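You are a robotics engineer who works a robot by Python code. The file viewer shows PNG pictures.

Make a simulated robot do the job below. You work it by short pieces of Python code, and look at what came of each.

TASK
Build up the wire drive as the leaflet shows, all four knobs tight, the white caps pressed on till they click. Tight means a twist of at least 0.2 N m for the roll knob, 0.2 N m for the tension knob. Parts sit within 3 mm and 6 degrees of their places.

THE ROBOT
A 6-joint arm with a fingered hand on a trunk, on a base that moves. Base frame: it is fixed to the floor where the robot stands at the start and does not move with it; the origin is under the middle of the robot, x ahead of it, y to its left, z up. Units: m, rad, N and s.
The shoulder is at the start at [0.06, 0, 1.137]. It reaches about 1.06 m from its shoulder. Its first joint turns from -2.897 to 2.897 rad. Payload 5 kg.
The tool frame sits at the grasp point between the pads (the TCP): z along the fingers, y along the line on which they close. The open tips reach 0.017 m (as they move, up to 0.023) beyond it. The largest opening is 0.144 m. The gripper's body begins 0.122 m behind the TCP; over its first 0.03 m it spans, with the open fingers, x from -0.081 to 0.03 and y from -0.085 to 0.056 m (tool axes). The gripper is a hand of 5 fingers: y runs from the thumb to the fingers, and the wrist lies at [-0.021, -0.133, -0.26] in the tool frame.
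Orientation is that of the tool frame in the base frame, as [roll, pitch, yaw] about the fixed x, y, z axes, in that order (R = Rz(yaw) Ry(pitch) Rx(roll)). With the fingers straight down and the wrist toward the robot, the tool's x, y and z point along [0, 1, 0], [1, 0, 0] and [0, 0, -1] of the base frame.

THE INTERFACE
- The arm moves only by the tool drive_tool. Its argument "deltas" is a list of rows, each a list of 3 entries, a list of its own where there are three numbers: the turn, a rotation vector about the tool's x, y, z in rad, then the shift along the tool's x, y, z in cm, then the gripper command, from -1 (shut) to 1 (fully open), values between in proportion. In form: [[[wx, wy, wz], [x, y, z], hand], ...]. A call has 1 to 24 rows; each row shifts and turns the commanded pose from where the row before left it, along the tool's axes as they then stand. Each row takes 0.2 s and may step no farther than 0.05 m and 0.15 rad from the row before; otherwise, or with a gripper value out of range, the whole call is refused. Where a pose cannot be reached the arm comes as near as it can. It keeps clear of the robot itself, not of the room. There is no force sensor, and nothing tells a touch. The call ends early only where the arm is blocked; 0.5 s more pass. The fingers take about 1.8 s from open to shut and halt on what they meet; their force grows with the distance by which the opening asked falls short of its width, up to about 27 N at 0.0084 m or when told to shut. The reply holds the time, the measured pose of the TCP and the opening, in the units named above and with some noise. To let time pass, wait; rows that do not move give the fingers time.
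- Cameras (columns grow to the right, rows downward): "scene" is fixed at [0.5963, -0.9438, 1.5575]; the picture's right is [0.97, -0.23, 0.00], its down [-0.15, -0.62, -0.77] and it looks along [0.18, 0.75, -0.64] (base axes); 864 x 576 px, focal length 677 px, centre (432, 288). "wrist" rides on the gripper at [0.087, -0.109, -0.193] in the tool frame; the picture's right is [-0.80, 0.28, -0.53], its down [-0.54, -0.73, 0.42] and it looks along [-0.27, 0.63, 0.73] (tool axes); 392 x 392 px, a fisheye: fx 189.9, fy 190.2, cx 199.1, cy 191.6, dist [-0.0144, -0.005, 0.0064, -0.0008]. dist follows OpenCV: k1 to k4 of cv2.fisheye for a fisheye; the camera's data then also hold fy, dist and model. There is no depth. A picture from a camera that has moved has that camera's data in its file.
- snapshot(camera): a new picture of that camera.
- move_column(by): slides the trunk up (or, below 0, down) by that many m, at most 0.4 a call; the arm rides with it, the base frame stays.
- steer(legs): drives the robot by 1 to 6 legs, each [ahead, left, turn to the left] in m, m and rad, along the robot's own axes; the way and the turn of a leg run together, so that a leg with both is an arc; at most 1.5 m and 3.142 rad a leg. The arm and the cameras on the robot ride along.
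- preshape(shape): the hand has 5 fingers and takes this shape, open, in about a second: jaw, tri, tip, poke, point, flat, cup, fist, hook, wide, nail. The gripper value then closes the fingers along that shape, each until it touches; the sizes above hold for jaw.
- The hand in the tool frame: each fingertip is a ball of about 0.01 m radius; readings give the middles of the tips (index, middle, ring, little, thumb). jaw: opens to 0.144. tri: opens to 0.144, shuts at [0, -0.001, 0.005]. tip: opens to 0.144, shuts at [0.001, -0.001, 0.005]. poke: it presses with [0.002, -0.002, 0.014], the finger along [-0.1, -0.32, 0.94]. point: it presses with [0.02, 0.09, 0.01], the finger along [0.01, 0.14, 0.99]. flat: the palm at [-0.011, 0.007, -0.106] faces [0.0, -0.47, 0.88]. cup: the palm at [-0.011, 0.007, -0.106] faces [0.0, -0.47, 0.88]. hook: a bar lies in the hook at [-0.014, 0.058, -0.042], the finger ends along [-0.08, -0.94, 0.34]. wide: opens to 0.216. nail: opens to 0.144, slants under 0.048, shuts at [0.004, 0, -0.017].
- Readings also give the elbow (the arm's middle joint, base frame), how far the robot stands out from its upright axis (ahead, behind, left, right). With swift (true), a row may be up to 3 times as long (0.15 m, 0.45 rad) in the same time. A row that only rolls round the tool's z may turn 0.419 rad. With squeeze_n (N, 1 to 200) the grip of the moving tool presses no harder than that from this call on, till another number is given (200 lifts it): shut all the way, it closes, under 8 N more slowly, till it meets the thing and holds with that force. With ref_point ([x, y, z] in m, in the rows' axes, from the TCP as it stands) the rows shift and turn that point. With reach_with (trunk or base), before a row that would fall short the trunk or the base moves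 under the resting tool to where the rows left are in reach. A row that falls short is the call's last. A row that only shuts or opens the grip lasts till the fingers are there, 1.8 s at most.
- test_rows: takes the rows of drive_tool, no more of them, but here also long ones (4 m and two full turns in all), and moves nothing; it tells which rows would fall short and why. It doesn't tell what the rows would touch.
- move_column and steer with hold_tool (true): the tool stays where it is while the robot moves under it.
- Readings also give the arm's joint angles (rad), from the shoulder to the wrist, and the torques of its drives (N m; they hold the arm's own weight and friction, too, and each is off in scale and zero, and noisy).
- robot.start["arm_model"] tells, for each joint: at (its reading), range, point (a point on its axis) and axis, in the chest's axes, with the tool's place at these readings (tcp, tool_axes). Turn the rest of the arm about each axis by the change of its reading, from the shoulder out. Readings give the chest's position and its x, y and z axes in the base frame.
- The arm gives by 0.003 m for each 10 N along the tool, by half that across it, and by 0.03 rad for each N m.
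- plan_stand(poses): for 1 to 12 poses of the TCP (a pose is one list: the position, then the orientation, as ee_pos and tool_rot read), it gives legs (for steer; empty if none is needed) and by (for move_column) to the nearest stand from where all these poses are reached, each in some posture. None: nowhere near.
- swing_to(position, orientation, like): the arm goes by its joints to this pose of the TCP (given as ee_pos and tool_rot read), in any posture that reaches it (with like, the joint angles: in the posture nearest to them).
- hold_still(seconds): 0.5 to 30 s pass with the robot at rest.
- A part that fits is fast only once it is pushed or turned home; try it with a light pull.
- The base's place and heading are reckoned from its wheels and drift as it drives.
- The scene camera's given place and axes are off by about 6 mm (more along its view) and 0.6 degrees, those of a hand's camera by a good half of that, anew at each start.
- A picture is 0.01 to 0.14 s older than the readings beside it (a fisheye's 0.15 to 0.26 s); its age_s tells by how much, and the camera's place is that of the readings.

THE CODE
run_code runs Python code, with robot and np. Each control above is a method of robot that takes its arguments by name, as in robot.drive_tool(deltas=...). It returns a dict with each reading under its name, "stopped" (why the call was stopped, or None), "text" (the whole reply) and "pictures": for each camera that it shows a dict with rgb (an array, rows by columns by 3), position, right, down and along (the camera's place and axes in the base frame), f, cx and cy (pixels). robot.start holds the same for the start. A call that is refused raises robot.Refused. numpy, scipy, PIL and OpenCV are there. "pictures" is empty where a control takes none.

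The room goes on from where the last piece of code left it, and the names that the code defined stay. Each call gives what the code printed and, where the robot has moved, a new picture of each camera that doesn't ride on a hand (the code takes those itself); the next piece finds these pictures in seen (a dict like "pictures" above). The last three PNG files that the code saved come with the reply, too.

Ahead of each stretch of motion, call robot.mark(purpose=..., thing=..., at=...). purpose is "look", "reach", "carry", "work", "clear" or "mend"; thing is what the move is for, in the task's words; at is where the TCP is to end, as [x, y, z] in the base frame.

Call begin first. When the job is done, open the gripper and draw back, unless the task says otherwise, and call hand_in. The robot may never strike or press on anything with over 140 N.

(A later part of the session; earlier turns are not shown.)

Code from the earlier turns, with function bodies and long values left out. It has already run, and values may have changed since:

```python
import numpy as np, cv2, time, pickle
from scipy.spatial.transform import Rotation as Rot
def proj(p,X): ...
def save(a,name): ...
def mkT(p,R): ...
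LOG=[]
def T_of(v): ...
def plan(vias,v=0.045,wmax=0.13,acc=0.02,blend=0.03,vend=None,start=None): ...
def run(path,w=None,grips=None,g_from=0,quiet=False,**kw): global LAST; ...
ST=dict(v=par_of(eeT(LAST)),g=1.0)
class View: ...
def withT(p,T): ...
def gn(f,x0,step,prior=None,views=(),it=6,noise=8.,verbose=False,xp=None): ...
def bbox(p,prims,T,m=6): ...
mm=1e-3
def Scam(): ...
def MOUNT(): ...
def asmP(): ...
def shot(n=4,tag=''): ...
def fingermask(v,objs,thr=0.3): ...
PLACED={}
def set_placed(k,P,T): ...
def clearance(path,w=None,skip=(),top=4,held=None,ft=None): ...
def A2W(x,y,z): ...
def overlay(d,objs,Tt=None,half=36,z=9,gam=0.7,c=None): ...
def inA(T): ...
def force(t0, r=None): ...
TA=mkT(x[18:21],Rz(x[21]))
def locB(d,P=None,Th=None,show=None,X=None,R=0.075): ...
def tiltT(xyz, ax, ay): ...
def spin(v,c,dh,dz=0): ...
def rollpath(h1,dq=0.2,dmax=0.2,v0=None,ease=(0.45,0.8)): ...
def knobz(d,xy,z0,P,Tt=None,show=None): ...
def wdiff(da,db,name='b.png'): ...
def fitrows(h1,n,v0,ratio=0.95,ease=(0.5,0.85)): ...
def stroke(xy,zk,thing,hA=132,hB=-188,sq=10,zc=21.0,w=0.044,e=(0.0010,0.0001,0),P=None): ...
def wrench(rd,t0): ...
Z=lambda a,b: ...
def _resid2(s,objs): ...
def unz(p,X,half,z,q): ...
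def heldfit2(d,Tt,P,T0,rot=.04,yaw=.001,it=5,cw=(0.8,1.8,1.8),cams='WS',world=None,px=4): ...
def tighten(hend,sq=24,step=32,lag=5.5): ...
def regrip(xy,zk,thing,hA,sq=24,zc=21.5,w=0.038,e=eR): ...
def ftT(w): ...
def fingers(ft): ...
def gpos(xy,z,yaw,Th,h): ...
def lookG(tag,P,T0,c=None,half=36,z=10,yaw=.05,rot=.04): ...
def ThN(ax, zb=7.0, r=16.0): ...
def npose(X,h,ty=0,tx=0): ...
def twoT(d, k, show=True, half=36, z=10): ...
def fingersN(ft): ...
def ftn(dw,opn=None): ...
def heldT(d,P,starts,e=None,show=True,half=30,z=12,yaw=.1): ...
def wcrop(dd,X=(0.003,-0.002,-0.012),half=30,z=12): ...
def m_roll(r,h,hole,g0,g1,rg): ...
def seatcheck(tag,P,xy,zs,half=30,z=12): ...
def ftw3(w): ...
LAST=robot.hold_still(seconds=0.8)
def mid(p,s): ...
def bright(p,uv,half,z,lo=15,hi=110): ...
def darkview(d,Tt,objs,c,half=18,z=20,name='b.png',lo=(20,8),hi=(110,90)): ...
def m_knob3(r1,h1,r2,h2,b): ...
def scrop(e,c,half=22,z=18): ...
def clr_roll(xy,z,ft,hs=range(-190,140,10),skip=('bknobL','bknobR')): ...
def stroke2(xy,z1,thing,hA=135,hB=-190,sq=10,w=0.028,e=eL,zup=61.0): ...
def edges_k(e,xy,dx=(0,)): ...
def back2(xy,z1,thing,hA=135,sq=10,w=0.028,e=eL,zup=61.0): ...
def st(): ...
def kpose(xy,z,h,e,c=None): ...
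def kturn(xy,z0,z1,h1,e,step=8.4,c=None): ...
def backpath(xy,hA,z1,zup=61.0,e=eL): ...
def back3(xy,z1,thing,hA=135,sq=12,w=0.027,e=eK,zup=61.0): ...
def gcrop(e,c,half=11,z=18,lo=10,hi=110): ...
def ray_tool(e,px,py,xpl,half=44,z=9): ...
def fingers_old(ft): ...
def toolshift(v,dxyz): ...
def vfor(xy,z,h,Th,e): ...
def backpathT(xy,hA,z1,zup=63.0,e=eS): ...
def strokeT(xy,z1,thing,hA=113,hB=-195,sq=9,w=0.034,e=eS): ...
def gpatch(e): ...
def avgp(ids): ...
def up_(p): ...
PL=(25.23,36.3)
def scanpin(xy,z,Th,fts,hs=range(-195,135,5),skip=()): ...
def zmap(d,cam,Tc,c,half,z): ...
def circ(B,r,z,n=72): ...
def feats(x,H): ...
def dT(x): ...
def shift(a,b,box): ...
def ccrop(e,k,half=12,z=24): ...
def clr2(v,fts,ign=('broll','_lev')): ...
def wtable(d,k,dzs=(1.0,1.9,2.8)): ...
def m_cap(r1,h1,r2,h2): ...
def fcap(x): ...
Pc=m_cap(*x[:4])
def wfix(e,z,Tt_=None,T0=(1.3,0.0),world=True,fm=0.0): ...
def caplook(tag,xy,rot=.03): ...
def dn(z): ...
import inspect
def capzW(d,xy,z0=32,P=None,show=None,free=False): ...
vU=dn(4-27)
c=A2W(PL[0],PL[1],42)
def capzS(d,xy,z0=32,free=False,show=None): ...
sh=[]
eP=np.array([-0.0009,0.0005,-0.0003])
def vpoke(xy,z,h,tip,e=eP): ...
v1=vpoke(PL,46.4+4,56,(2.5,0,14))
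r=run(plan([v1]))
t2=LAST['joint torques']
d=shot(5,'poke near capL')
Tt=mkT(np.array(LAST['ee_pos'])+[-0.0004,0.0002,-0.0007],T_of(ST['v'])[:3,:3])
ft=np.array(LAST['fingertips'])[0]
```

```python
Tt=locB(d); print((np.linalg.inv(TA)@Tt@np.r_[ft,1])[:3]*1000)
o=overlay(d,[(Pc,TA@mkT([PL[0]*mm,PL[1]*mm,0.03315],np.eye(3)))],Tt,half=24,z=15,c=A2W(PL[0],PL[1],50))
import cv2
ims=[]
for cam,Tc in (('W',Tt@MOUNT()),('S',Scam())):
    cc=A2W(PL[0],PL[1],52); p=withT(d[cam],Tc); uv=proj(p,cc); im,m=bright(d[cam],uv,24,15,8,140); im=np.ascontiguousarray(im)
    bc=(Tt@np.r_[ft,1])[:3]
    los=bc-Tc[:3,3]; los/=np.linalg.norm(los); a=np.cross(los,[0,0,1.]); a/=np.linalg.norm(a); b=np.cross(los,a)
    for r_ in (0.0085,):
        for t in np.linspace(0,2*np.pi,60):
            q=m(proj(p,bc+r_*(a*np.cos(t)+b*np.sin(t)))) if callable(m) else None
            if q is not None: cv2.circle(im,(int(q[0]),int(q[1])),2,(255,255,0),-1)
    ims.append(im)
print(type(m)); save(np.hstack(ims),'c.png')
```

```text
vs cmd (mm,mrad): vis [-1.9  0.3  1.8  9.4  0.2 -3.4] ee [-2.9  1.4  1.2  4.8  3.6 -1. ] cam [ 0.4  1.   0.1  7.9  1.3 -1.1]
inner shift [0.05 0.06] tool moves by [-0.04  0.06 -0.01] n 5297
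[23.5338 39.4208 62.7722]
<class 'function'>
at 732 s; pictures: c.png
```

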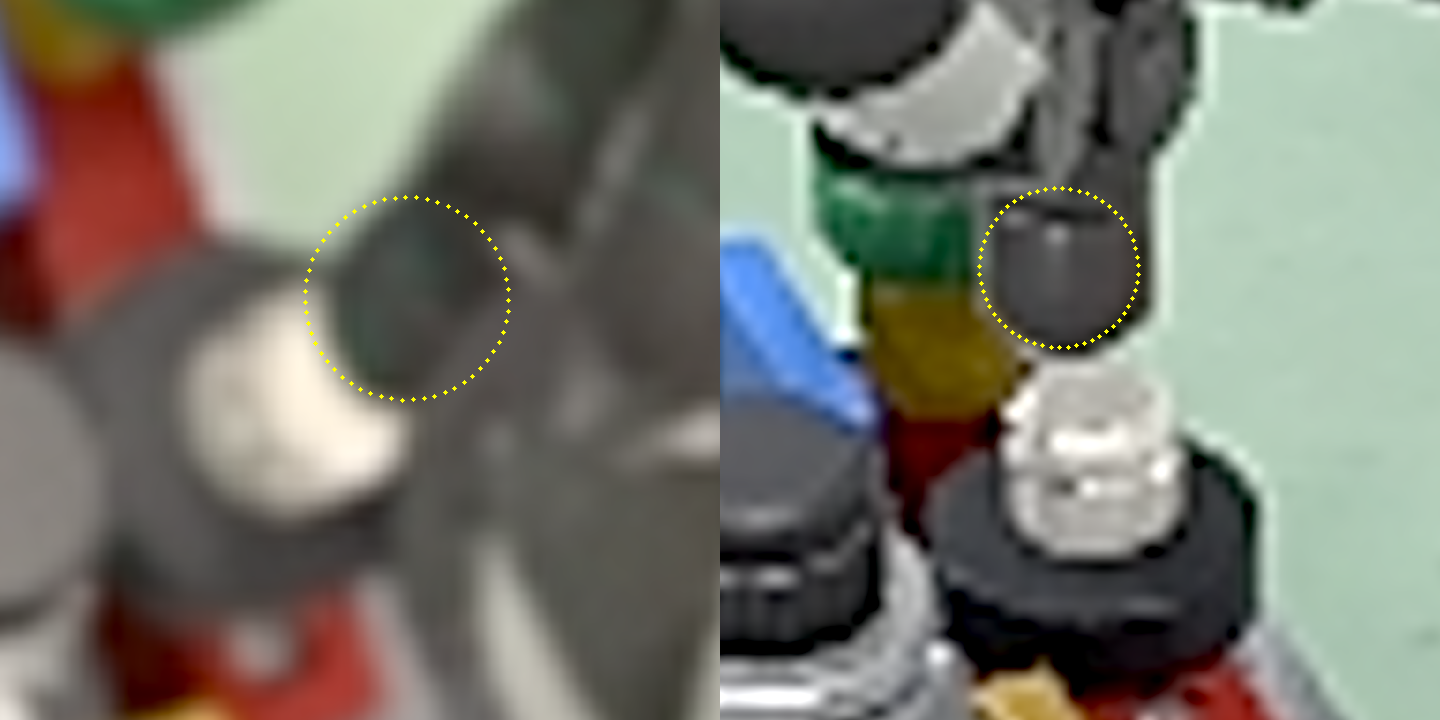

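```python
vP=v1.copy(); vP[:3]+=TA[:3,:3]@np.array([0.7,-2.6,-7.0])*mm
def pk(z): x=vP.copy(); x[2]-=z*mm; return x
robot.mark(purpose='work',thing='left white cap',at=[float(x) for x in pk(2)[:3]])
r=run([pk(-3),pk(0),pk(4),pk(8)]); st(); print(force(t2))
def ballA():
    Tt=mkT(np.array(LAST['ee_pos'])+[-0.0004,0.0002,-0.0004],Rot.from_euler('xyz',LAST['tool_rot']).as_matrix()); return np.round((np.linalg.inv(TA)@Tt@np.r_[LAST['fingertips'][0],1])[:3]*1000,1)
print(ballA())
d=shot(5,'poke capL 1')
save(np.hstack([scrop(d,c,half=24,z=15)[:720,:720],wcrop(d,X=(0.003,0,0.015),half=36,z=10)[:720,:720]]),'c.png')
```

```text
t=733.5 pos=[ 0.7538 -0.0567  0.9325] h=56.2 tilt=(-0.38,-0.06) err_mm=[-1.1  4.5 10.1] err_h=0.22 w=0.0001 idx=[ 0.0047 -0.0021  0.004 ] th=[ 0.009  -0.0052 -0.0582] stop=None
    [  4.7  -2.1   4.  -11.6  -5.1 -67.7   9.   -5.2 -58.2] [-0.91, -10.14, -0.31, -6.0, -0.87, -0.34, -0.15]
[ 1.3  3.5 15.6]
[23.1 37.9 55.4]
at 733 s; pictures: scene, c.png
```

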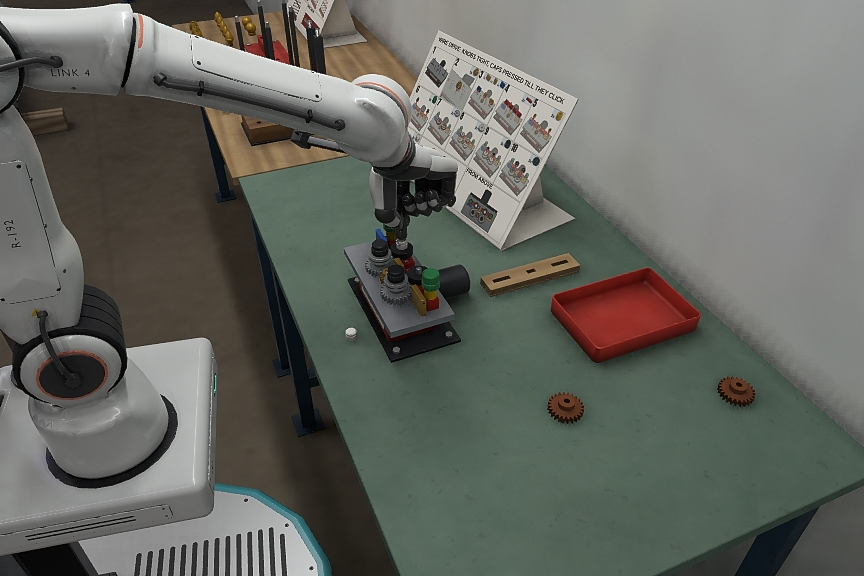

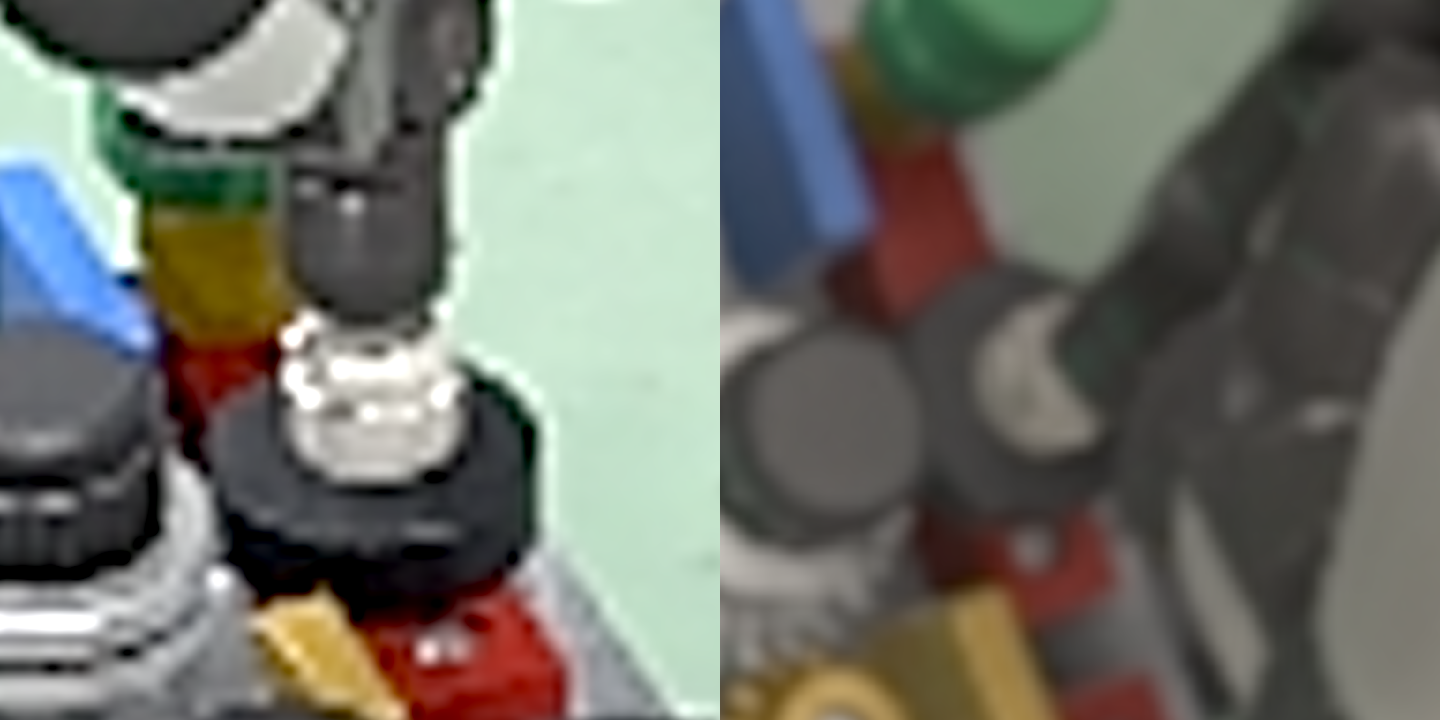

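```python
def capbot(d,xy,z0=32,show=None):
    # height from the lower part of the cap only (the finger covers the top)
    C=np.linalg.inv(Scam()); T=lambda x:TA@mkT([xy[0]*mm+x[1],xy[1]*mm,x[0]],np.eye(3))
    oth=[(asmP(),C@TA)]; rd=d['rd']
    Tt=mkT(np.array(rd['ee_pos'])+[-0.0004,0.0002,-0.0004],Rot.from_euler('xyz',rd['tool_rot']).as_matrix())
    oth.append((fingers(rd['fingertips']),C@Tt))
    x0=np.array([z0*mm,0]); v=View(d['S'],bbox(withT(d['S'],Scam()),Pc,T(x0),8),ss=8); v.wt*=fingermask(v,[(Pc,C@T(x0))]+oth,0.1); v.near([(Pc,C@T(x0))],3)
    x,Cv,e=gn(lambda x:v.resid([(Pc,C@T(x))]+oth),x0,[4e-4]*2,[.004,.001],[v],it=8,xp=x0)
    if show is not None: show.append(v.show(8))
    return np.round(x*1000,2),round(e,2)
print(capbot(d,PL)); d16=d
r=run([toolshift(pk(12),[0,1.5,0]),toolshift(pk(16),[0,2.5,0])]); st(); print(force(t2)); print(ballA())
d=shot(5,'poke capL 2'); print(capbot(d,PL))
save(np.hstack([scrop(d16,c,half=20,z=15)[:600,:600],scrop(d,c,half=20,z=15)[:600,:600],wcrop(d,X=(0.003,0,0.015),half=30,z=10)[:600,:600]]),'c.png')
```

```text
(array([33.16,  0.18]), 4.1)
t=734.4 pos=[ 0.758  -0.0553  0.9315] h=56.2 tilt=(-0.72,-0.11) err_mm=[ 1.7  3.8 17.1] err_h=0.22 w=0.0001 idx=[ 0.0038 -0.0038  0.0036] th=[ 0.009  -0.0052 -0.0582] stop=None
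    [  3.8  -3.8   3.6 -11.6  -5.1 -67.7   9.   -5.2 -58.2] [-1.9, -2.94, -0.28, -0.21, -2.09, -0.4, -0.28]
[ 0.6  2.2 29.8]
[26.9 36.7 54.8]
(array([33.22,  0.11]), 3.99)
at 734 s; pictures: scene, c.png
```

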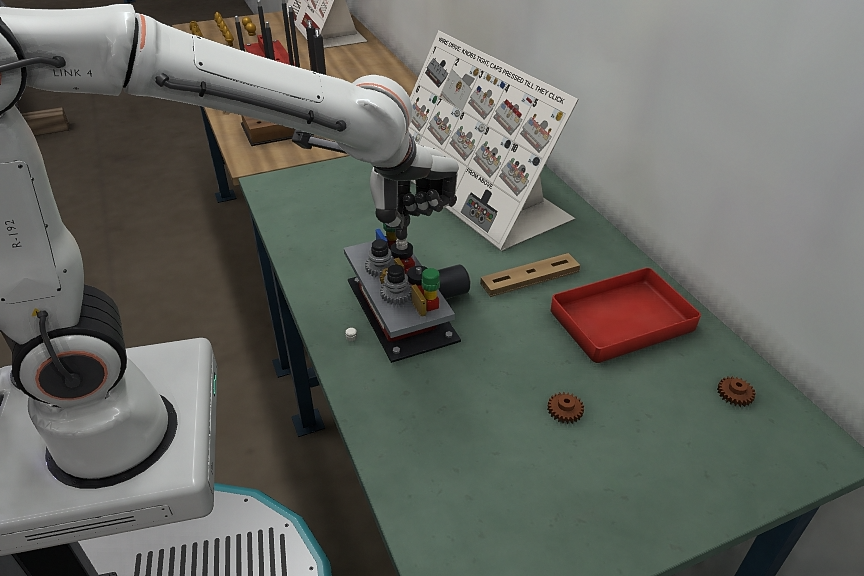

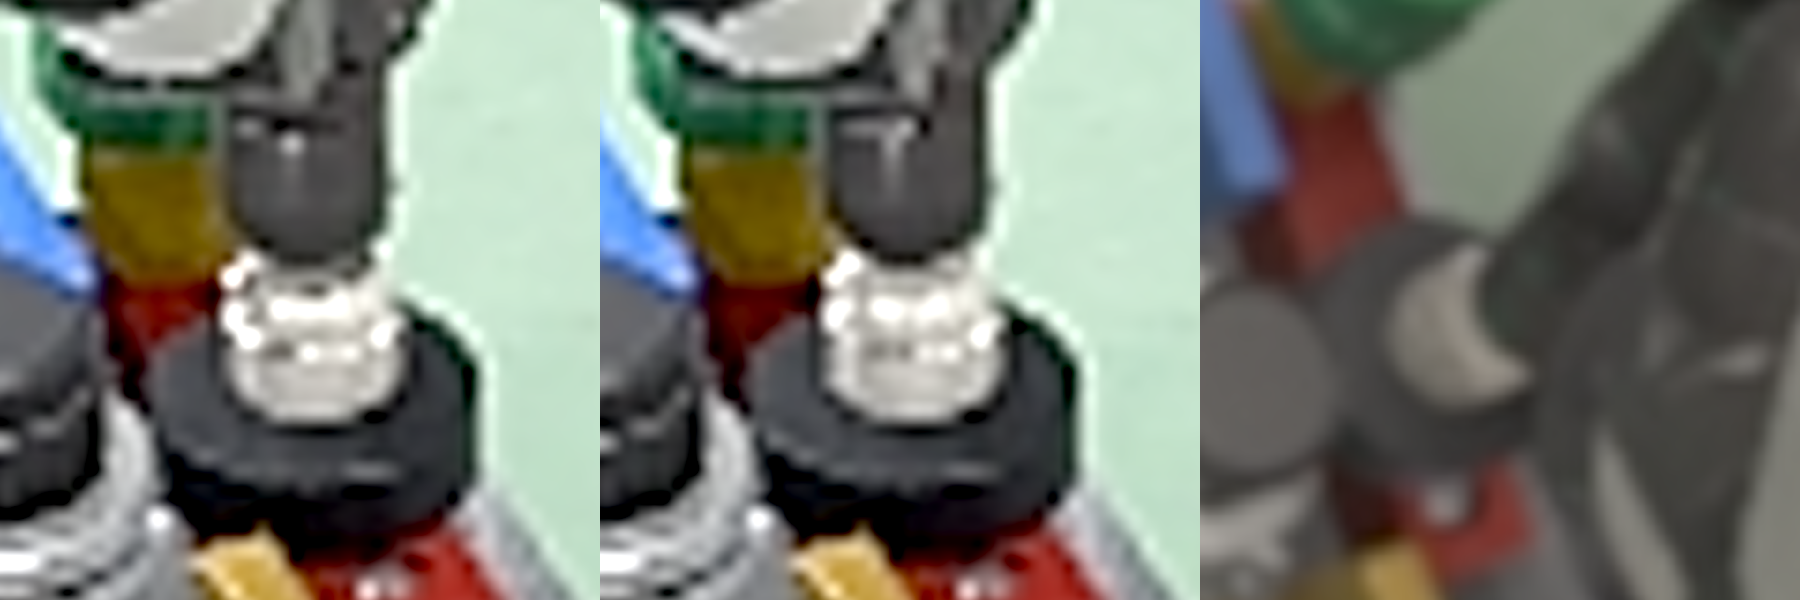

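```python
d30=d
r=run([toolshift(pk(20),[0,2.0,0]),toolshift(pk(24),[0,1.5,0])]); st(); print(force(t2)); print(ballA())
d=shot(5,'poke capL 3'); print(capbot(d,PL))
save(np.hstack([scrop(d30,c,half=20,z=15)[:600,:600],scrop(d,c,half=20,z=15)[:600,:600],wcrop(d,X=(0.003,0,0.015),half=30,z=10)[:600,:600]]),'c.png')
```

```text
t=735.3 pos=[ 0.7581 -0.0551  0.9316] h=56.0 tilt=(-0.95,0.00) err_mm=[ 2.4  4.8 25.2] err_h=0.05 w=0.0001 idx=[ 0.0038 -0.0038  0.0036] th=[ 0.009  -0.0052 -0.0582] stop=None
    [  3.8  -3.8   3.6 -11.6  -5.1 -67.7   9.   -5.2 -58.2] [-1.41, 6.08, -0.1, 7.97, -4.46, -1.02, -0.67]
[-0.4  4.3 48.3]
[27.1 36.9 54.9]
(array([33.31,  0.2 ]), 4.01)
at 735 s; pictures: scene, c.png
```

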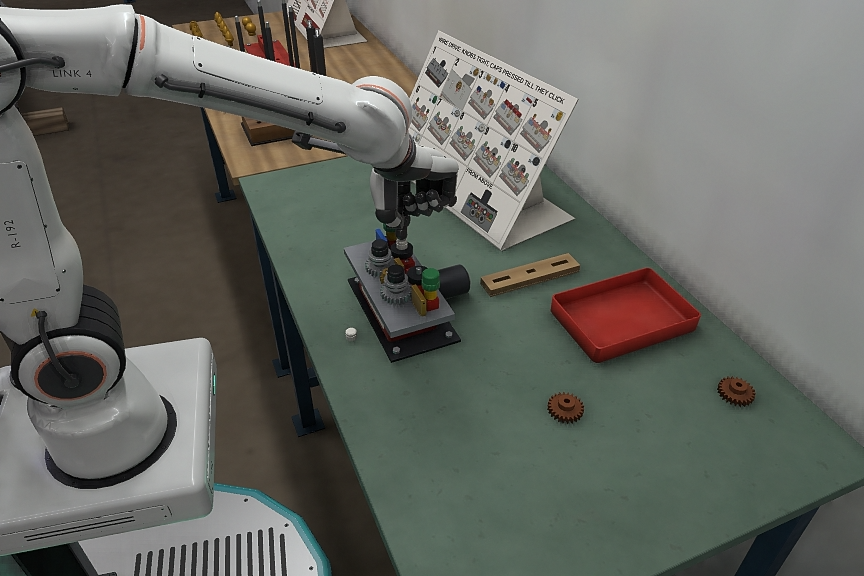

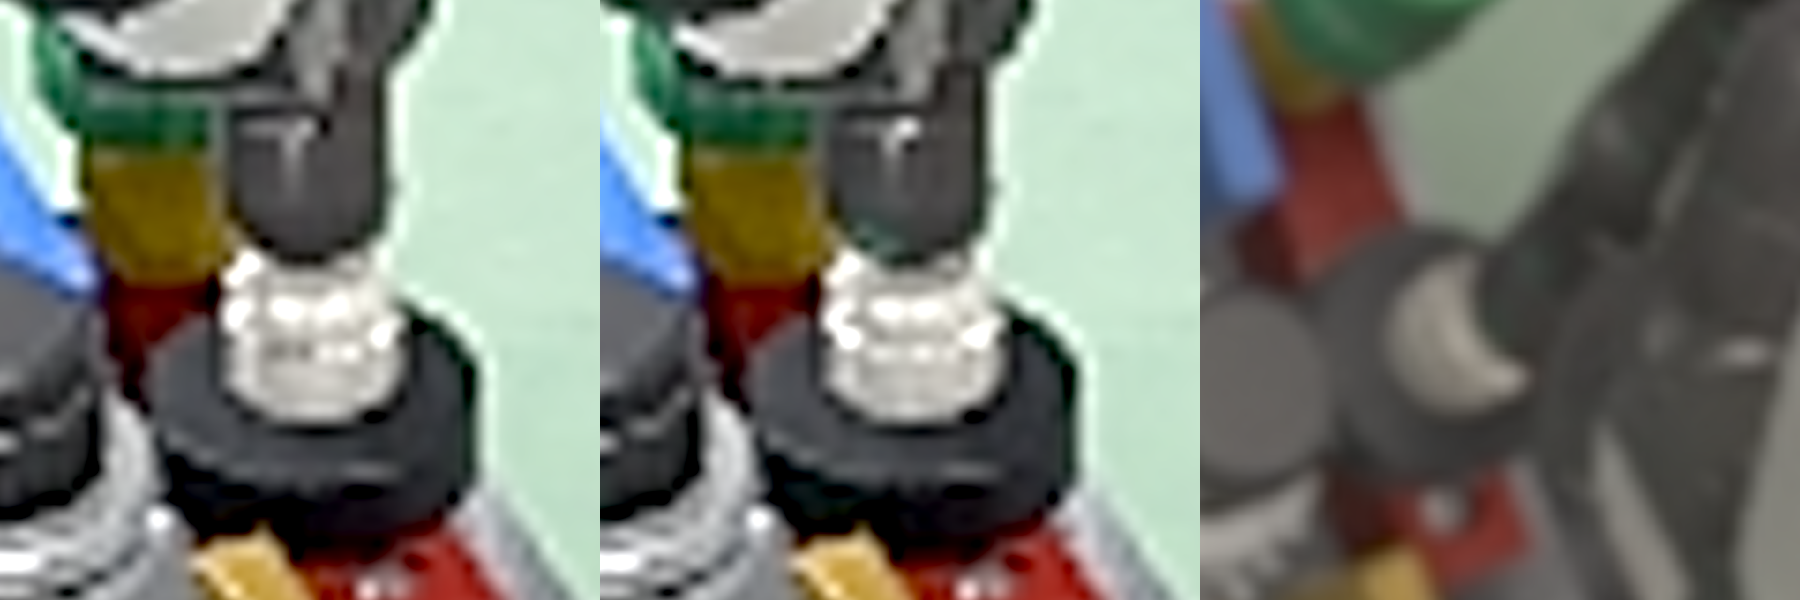

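```python
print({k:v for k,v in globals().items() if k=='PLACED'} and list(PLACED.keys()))
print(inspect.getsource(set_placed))
vH=vfor(PL,33.15+37,56,tiltT((0.3,-0.3,14.0),0,0),eP); print(vH, vH[2]-TA[2,3])
for w in (0.144,0.1,0.07,0.04):
    print(w,clearance([vH],ft=ftT(w),top=3))
```

```text
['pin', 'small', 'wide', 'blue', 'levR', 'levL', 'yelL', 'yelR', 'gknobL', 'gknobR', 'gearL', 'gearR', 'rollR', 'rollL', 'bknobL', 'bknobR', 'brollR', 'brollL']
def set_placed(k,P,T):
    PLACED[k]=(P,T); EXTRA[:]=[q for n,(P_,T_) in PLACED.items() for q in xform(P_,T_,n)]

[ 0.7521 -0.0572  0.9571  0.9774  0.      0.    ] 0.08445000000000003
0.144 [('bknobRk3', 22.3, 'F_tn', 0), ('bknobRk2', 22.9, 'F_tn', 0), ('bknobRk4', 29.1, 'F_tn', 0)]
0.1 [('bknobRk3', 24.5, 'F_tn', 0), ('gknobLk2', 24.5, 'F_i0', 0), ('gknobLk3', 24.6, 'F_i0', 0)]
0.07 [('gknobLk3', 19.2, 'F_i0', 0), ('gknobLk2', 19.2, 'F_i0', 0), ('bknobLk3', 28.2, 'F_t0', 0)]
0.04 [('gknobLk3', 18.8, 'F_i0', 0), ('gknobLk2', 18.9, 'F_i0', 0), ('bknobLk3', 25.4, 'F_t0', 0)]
at 735 s; pictures: none, as the robot has not moved
```

```python
robot.mark(purpose='reach',thing='left white cap',at=[float(x) for x in vH[:3]])
vH[2]-=0.004
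r=run([toolshift(pk(12),[0,1.5,0]),pk(0)]+list(plan([vH],start=pk(0)))); st()
r=robot.preshape(shape='tip'); LAST.update({k:v for k,v in r.items() if k not in('pictures',)}); ST['g']=1.0
vH2=vH.copy(); vH2[2]-=0.010
r=run([vH+(vH2-vH)*s for s in np.linspace(0,1,8)[1:]**2],w=0.029,squeeze_n=27); st(); t3=LAST['joint torques']
d=shot(6,'pinch over capL'); print(capzS(d,PL,33,True)); Tt=locB(d)
print(inA(Tt@tiltT((0.3,-0.3,14.0),0,0)))
```

```text
t=736.7 pos=[ 0.7496 -0.0558  0.9558] h=56.2 tilt=(0.15,-0.17) err_mm=[-2.5  1.4  2.7] err_h=0.22 w=0.0001 idx=[ 0.0041 -0.0025  0.003 ] th=[ 0.009  -0.0052 -0.0582] stop=None
    [  4.1  -2.5   3.  -11.6  -5.1 -67.7   9.   -5.2 -58.2] [-1.68, -17.03, -0.26, -14.32, 1.38, -0.09, 0.21]
t=741.3 pos=[ 0.7519 -0.0561  0.9437] h=56.2 tilt=(0.21,-0.06) err_mm=[-0.2  1.1  0.6] err_h=0.22 w=0.0259 idx=[0.     0.0224 0.0061] th=[-0.0003 -0.026   0.0039] stop=None
    [  0.   22.4   6.1 -11.6  -5.1 -67.7  -0.3 -26.    3.9] [-1.86, -17.86, -0.23, -13.85, 1.39, -0.21, 0.24]
(array([33.19,  0.56]), 6.4)
vs cmd (mm,mrad): vis [ 0.1  0.3  1.8  8.   1.6 -4.2] ee [-0.2  1.1  0.6  3.8  3.6 -1. ] cam [-0.9 -0.4  1.3  7.9  2.  -4.1]
inner shift [0.09 0.01] tool moves by [-0.07  0.03 -0.04] n 4954
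asm xyz [26.18 35.95 58.18] tilt [-0.11  0.23] yaw 46.40
at 741 s; pictures: scene
```

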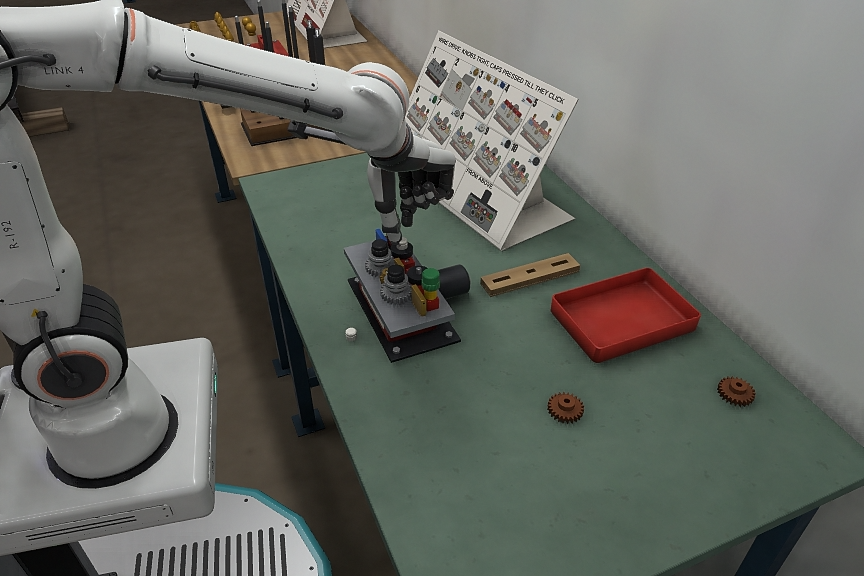

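```python
vG=vH2.copy(); vG[:3]+=TA[:3,:3]@np.array([-0.8,0.2,-24.0])*mm
robot.mark(purpose='reach',thing='left white cap',at=[float(x) for x in vG[:3]])
r=run(plan([vG]),w=0.029); st(); t3=LAST['joint torques']
robot.mark(purpose='work',thing='left white cap',at=[float(x) for x in vG[:3]+[0,0,0.005]])
r=run([vG],grips=[-1.0],squeeze_n=2); st(); print(force(t3))
dG=shot(5,'capL light pinch')
save(np.hstack([scrop(dG,c,half=20,z=15)[:600,:600],wcrop(dG,X=(0.003,0,0.008),half=30,z=10)[:600,:600]]),'c.png')
```

```text
t=742.2 pos=[ 0.7496 -0.0561  0.9203] h=56.2 tilt=(0.15,-0.06) err_mm=[-1.7  1.1  1.2] err_h=0.22 w=0.0259 idx=[0.0006 0.0241 0.0058] th=[-0.0003 -0.026   0.0039] stop=None
    [  0.6  24.1   5.8 -11.6  -5.1 -67.7  -0.3 -26.    3.9] [-2.12, -18.07, -0.27, -13.3, 1.28, -0.13, 0.28]
t=743.5 pos=[ 0.7505 -0.0559  0.9188] h=56.2 tilt=(0.15,-0.06) err_mm=[-0.8  1.3 -0.3] err_h=0.22 w=0.0141 idx=[0.001  0.0174 0.006 ] th=[ 0.     -0.0177  0.0049] stop=None
    [  1.   17.4   6.  -12.1  -4.9 -70.7   0.  -17.7   4.9] [-1.59, -17.96, -0.21, -13.49, 0.97, -0.17, 0.19]
[ 0.5  1.7 -0.5]
at 743 s; pictures: scene, c.png
```

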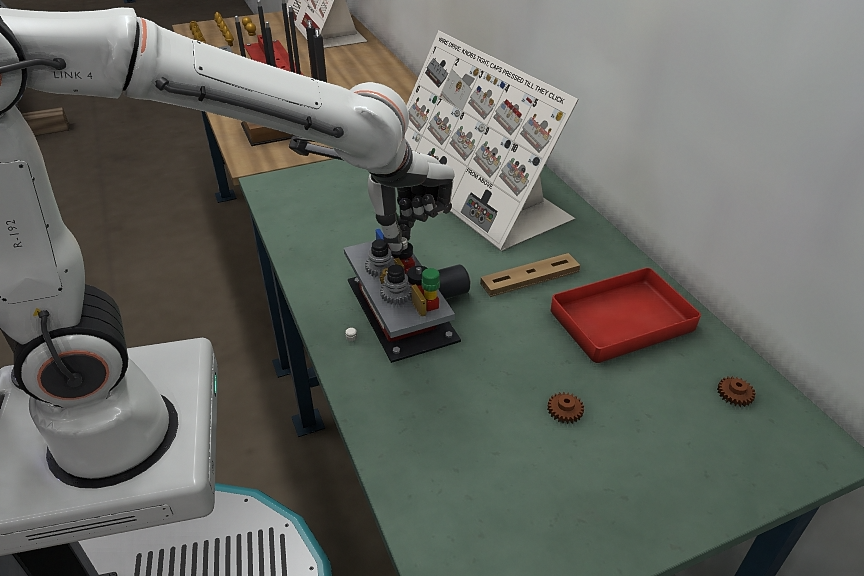

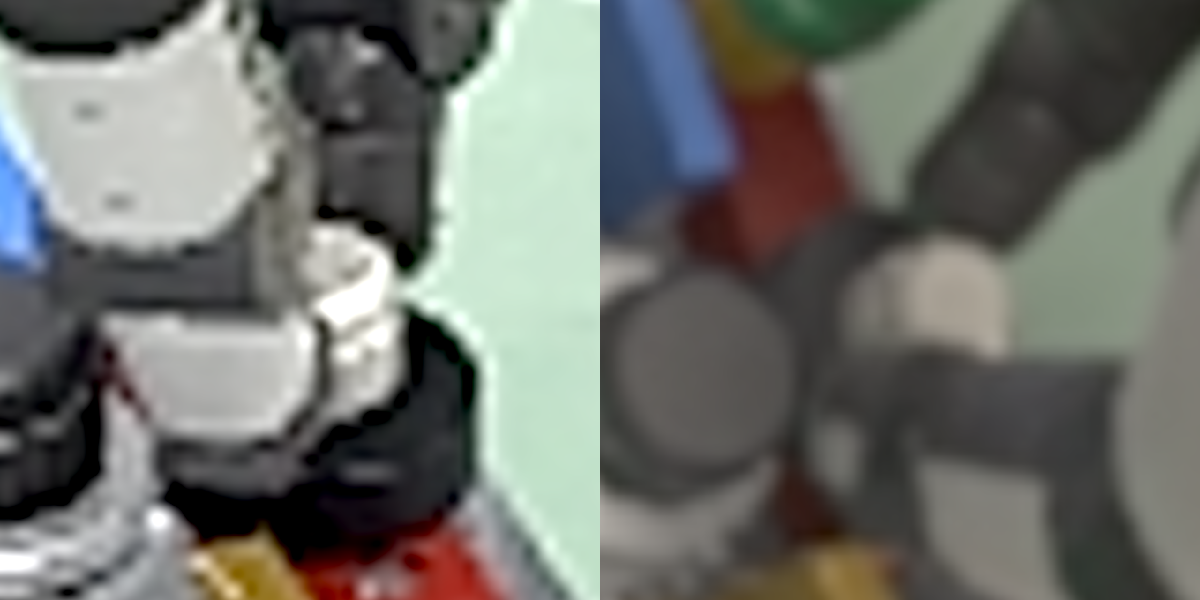

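```python
def gup(z): x=vG.copy(); x[2]+=z*mm; return x
r=run([gup(2.5),gup(5)]); st(); print(force(t3))
d=shot(5,'capL pull 1')
save(np.vstack([np.hstack([scrop(e,c,half=20,z=15)[:600,:600],wcrop(e,X=(0.003,0,0.008),half=30,z=10)[:600,:600]]) for e in (dG,d)]),'c.png')
```

```text
t=744.4 pos=[ 0.7512 -0.0545  0.924 ] h=56.2 tilt=(0.15,-0.06) err_mm=[-0.1  2.7 -0.1] err_h=0.22 w=0.0104 idx=[0.0015 0.0159 0.0064] th=[ 0.     -0.0163  0.0053] stop=None
    [  1.5  15.9   6.4 -12.   -4.7 -71.6   0.  -16.3   5.3] [-1.76, -17.89, -0.22, -13.25, 1.11, -0.01, 0.27]
[ 0.9  1.  -0.4]
at 744 s; pictures: scene, c.png
```

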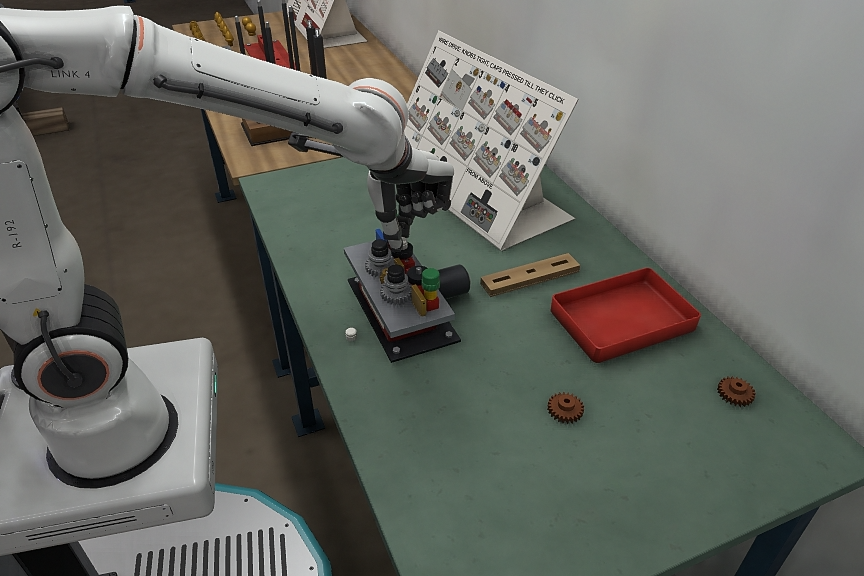

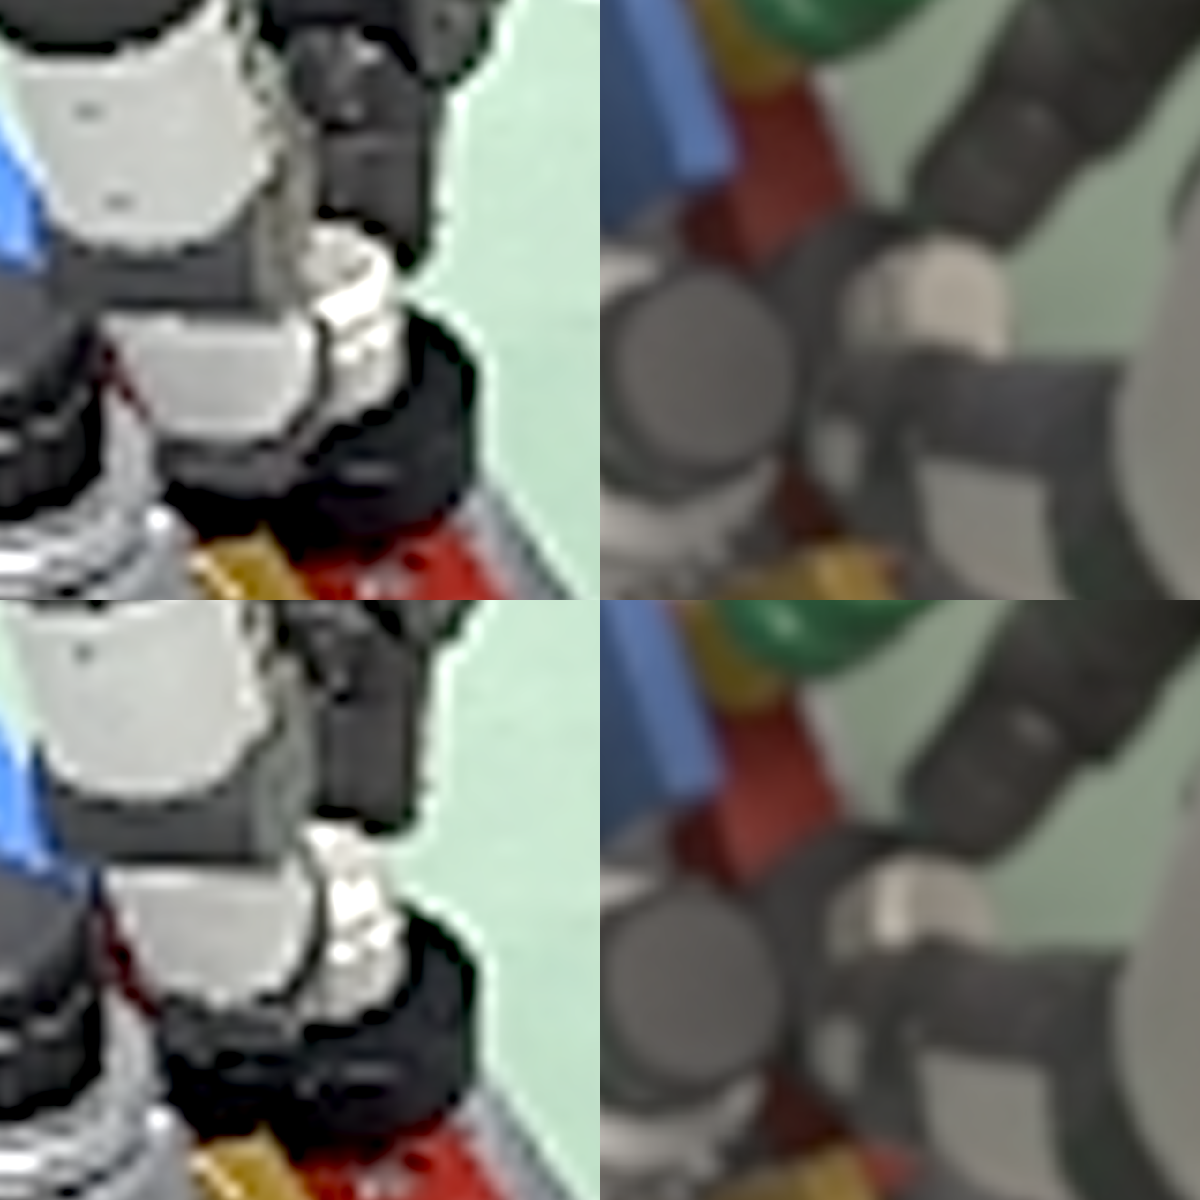

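```python
for i in range(230,len(LOG)):
    rd=LOG[i]['rd']; f=np.array(rd['fingertips'])*1000; print(i,LOG[i]['tag'],rd['width'],f[0],f[4],round(np.linalg.norm(f[0]-f[4]),1))
for e in (dG,d):
    Tt=locB(e); f=np.array(e['rd']['fingertips'])
    for j in (0,4):
        p=(np.linalg.inv(TA)@Tt@np.r_[f[j],1])[:3]*1000; print(j,np.round(p,1),'radial',round(np.hypot(p[0]-PL[0],p[1]-PL[1]),1))
```

```text
230 around capL 0.0286 [ 1.7 24.7  5.7] [ -0.4 -26.2   3.7] 51.0
231 around capL 2 0.0281 [ 1.5 22.8  5.3] [  0.6 -24.1   4.1] 46.9
232 capL gripped 0.0167 [ 0.4 16.2  4.7] [  0.2 -17.1   4.1] 33.3
233 capL lifted 0.0167 [ 0.4 16.2  4.7] [  0.2 -17.1   4.1] 33.3
234 capL over pin 0.0167 [ 1.  16.2  4.9] [  0.2 -17.1   4.1] 33.3
235 capL at pin 0.0168 [ 1.  16.2  4.9] [  0.2 -17.1   4.1] 33.3
236 capL at pin 2 0.0151 [ 1.  16.2  4.9] [  1.2 -17.3   4.1] 33.5
237 capL on pin 0.0148 [ 1.  16.2  4.9] [  1.2 -17.3   4.1] 33.5
238 capL press 1 0.0151 [ 1.6 16.7  4.7] [  0.9 -15.1   3. ] 31.9
239 capL press 2 0.0149 [ 0.6 15.3  5.4] [  0.9 -15.1   3. ] 30.5
240 capL press 3 0.014 [10.1 12.9  5.6] [ -2.1 -14.8   2.8] 30.4
241 capL released 0.0185 [10.1 16.8  5.1] [ -4.3 -17.9   2.6] 37.7
242 poke over capL 0.0001 [3.9 8.8 6.6] [ 12.7  -1.5 -56.2] 64.2
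243 poke near capL 0.0001 [5.1 1.8 3.7] [  9.   -5.2 -58.2] 62.4
244 poke capL 1 0.0001 [ 4.7 -2.1  4. ] [  9.   -5.2 -58.2] 62.4
245 poke capL 2 0.0001 [ 3.8 -3.8  3.6] [  9.   -5.2 -58.2] 62.0
246 poke capL 3 0.0001 [ 3.8 -3.8  3.6] [  9.   -5.2 -58.2] 62.0
247 pinch over capL 0.0259 [ 0.  22.4  6.1] [ -0.3 -26.    3.9] 48.5
248 capL light pinch 0.0141 [ 1.  17.4  6. ] [  0.  -17.7   4.9] 35.1
249 capL pull 1 0.0104 [ 1.5 15.9  6.4] [  0.  -16.3   5.3] 32.3
vs cmd (mm,mrad): vis [-0.8  0.2  0.4  8.  -0.2 -5. ] ee [-0.8  1.3 -0.3  3.8  2.6 -1. ] cam [-0.3  0.9  2.   6.4 -0.4 -3.5]
inner shift [ 0.07 -0.09] tool moves by [-0.06 -0.07 -0.05] n 5305
0 [36.1 49.4 40.8] radial 17.1
4 [12.6 23.3 41.9] radial 18.1
vs cmd (mm,mrad): vis [-0.7  1.2 -0.3  7.2  0.  -4.6] ee [-0.1  2.7 -0.1  3.8  2.6 -1. ] cam [-2.3  0.3  2.6  6.7  1.3 -3.7]
inner shift [ 0.16 -0.15] tool moves by [-0.15 -0.12 -0.12] n 5247
0 [34.9 49.6 44.6] radial 16.4
4 [13.7 25.2 45.7] radial 16.0
at 744 s; pictures: none, as the robot has not moved
```

```python
robot.mark(purpose='work',thing='left white cap',at=[float(x) for x in gup(4)[:3]])
r=run([gup(5),gup(2),gup(-0.5)],w=0.021,squeeze_n=9); st()
r=run([gup(-0.5)]*4,grips=[-1.0]*4,squeeze_n=5); st(); print(force(t3)); t4=LAST['joint torques']
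dG=shot(5,'capL pinch 5N')
save(np.hstack([scrop(dG,c,half=20,z=15)[:600,:600],wcrop(dG,X=(0.003,0,0.008),half=30,z=10)[:600,:600]]),'c.png')
```

```text
t=746.1 pos=[ 0.7495 -0.0559  0.9195] h=56.2 tilt=(0.15,-0.06) err_mm=[-1.8  1.3  0.9] err_h=0.22 w=0.0198 idx=[0.0015 0.0205 0.0057] th=[ 0.0003 -0.0217  0.0045] stop=None
    [  1.5  20.5   5.7 -12.7  -5.2 -66.7   0.3 -21.7   4.5] [-2.2, -17.44, -0.27, -13.35, 1.34, -0.15, 0.22]
t=747.7 pos=[ 0.7495 -0.0557  0.9193] h=56.2 tilt=(0.15,-0.06) err_mm=[-1.8  1.5  0.7] err_h=0.22 w=0.0116 idx=[0.0012 0.0167 0.0061] th=[ 0.0002 -0.0166  0.0041] stop=None
    [  1.2  16.7   6.1 -11.6  -5.  -78.6   0.2 -16.6   4.1] [-1.9, -17.72, -0.13, -13.69, 1.15, -0.07, 0.24]
[ 0.4  0.7 -0.4]
at 748 s; pictures: scene, c.png
```

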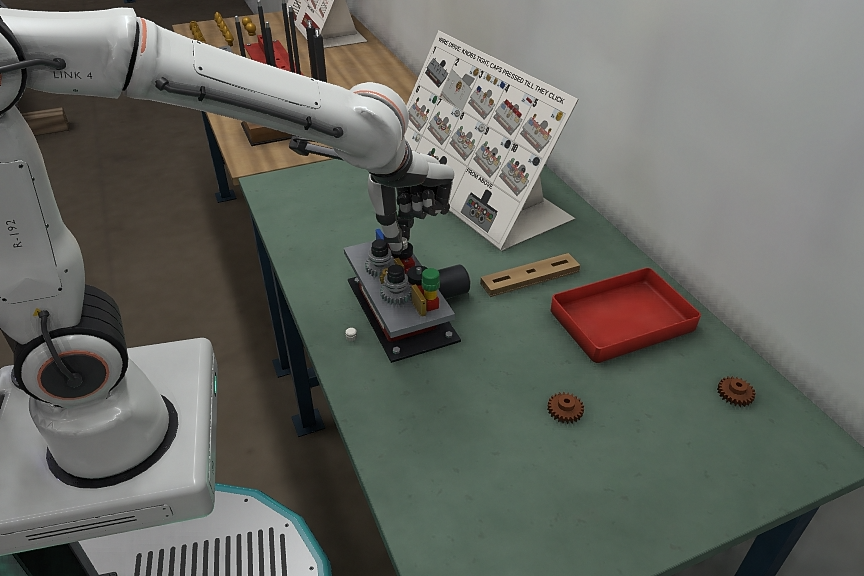

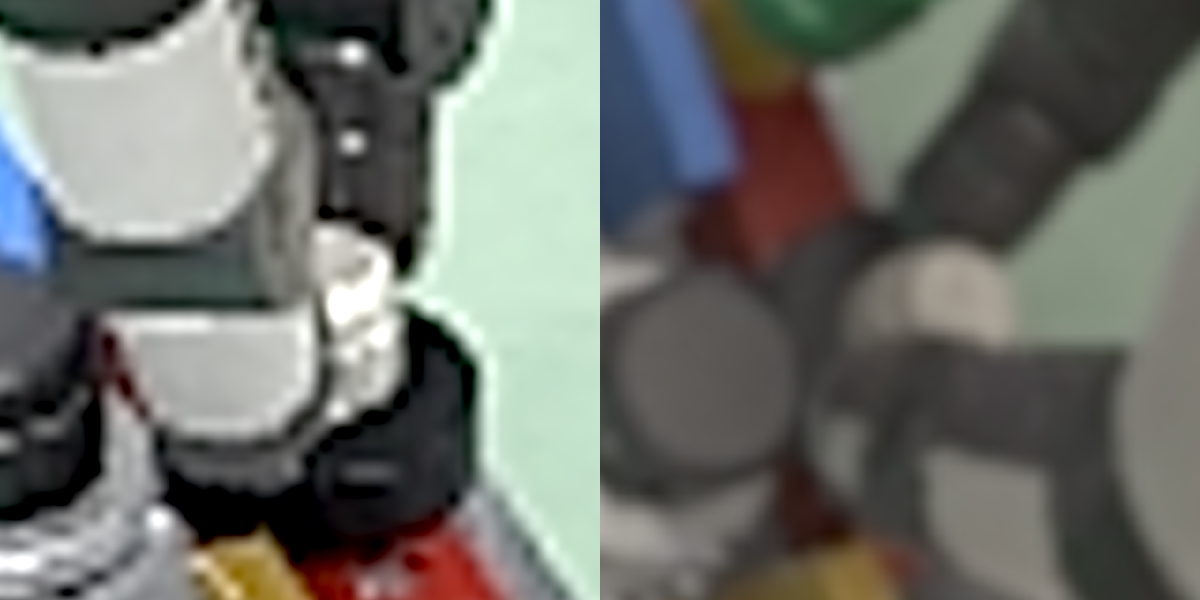

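```python
r=run([gup(-0.5),gup(-0.5),gup(1.5),gup(3.5)],grips=[-1.0]*4,squeeze_n=5); st(); print(force(t4))
d=shot(5,'capL pull 2')
save(np.vstack([np.hstack([scrop(e,c,half=20,z=15)[:600,:600],wcrop(e,X=(0.003,0,0.008),half=30,z=10)[:600,:600]]) for e in (dG,d)]),'c.png')
```

```text
t=748.8 pos=[ 0.7501 -0.0559  0.9215] h=56.2 tilt=(0.21,-0.06) err_mm=[-1.2  1.3 -1.1] err_h=0.22 w=0.0117 idx=[0.0012 0.0165 0.0067] th=[-0.0001 -0.0175  0.0042] stop=None
    [  1.2  16.5   6.7 -11.8  -4.7 -79.9  -0.1 -17.5   4.2] [-2.66, -20.63, -0.24, -16.53, 1.91, -0.14, 0.36]
[-0.9 -1.4 -5.3]
at 749 s; pictures: scene, c.png
```

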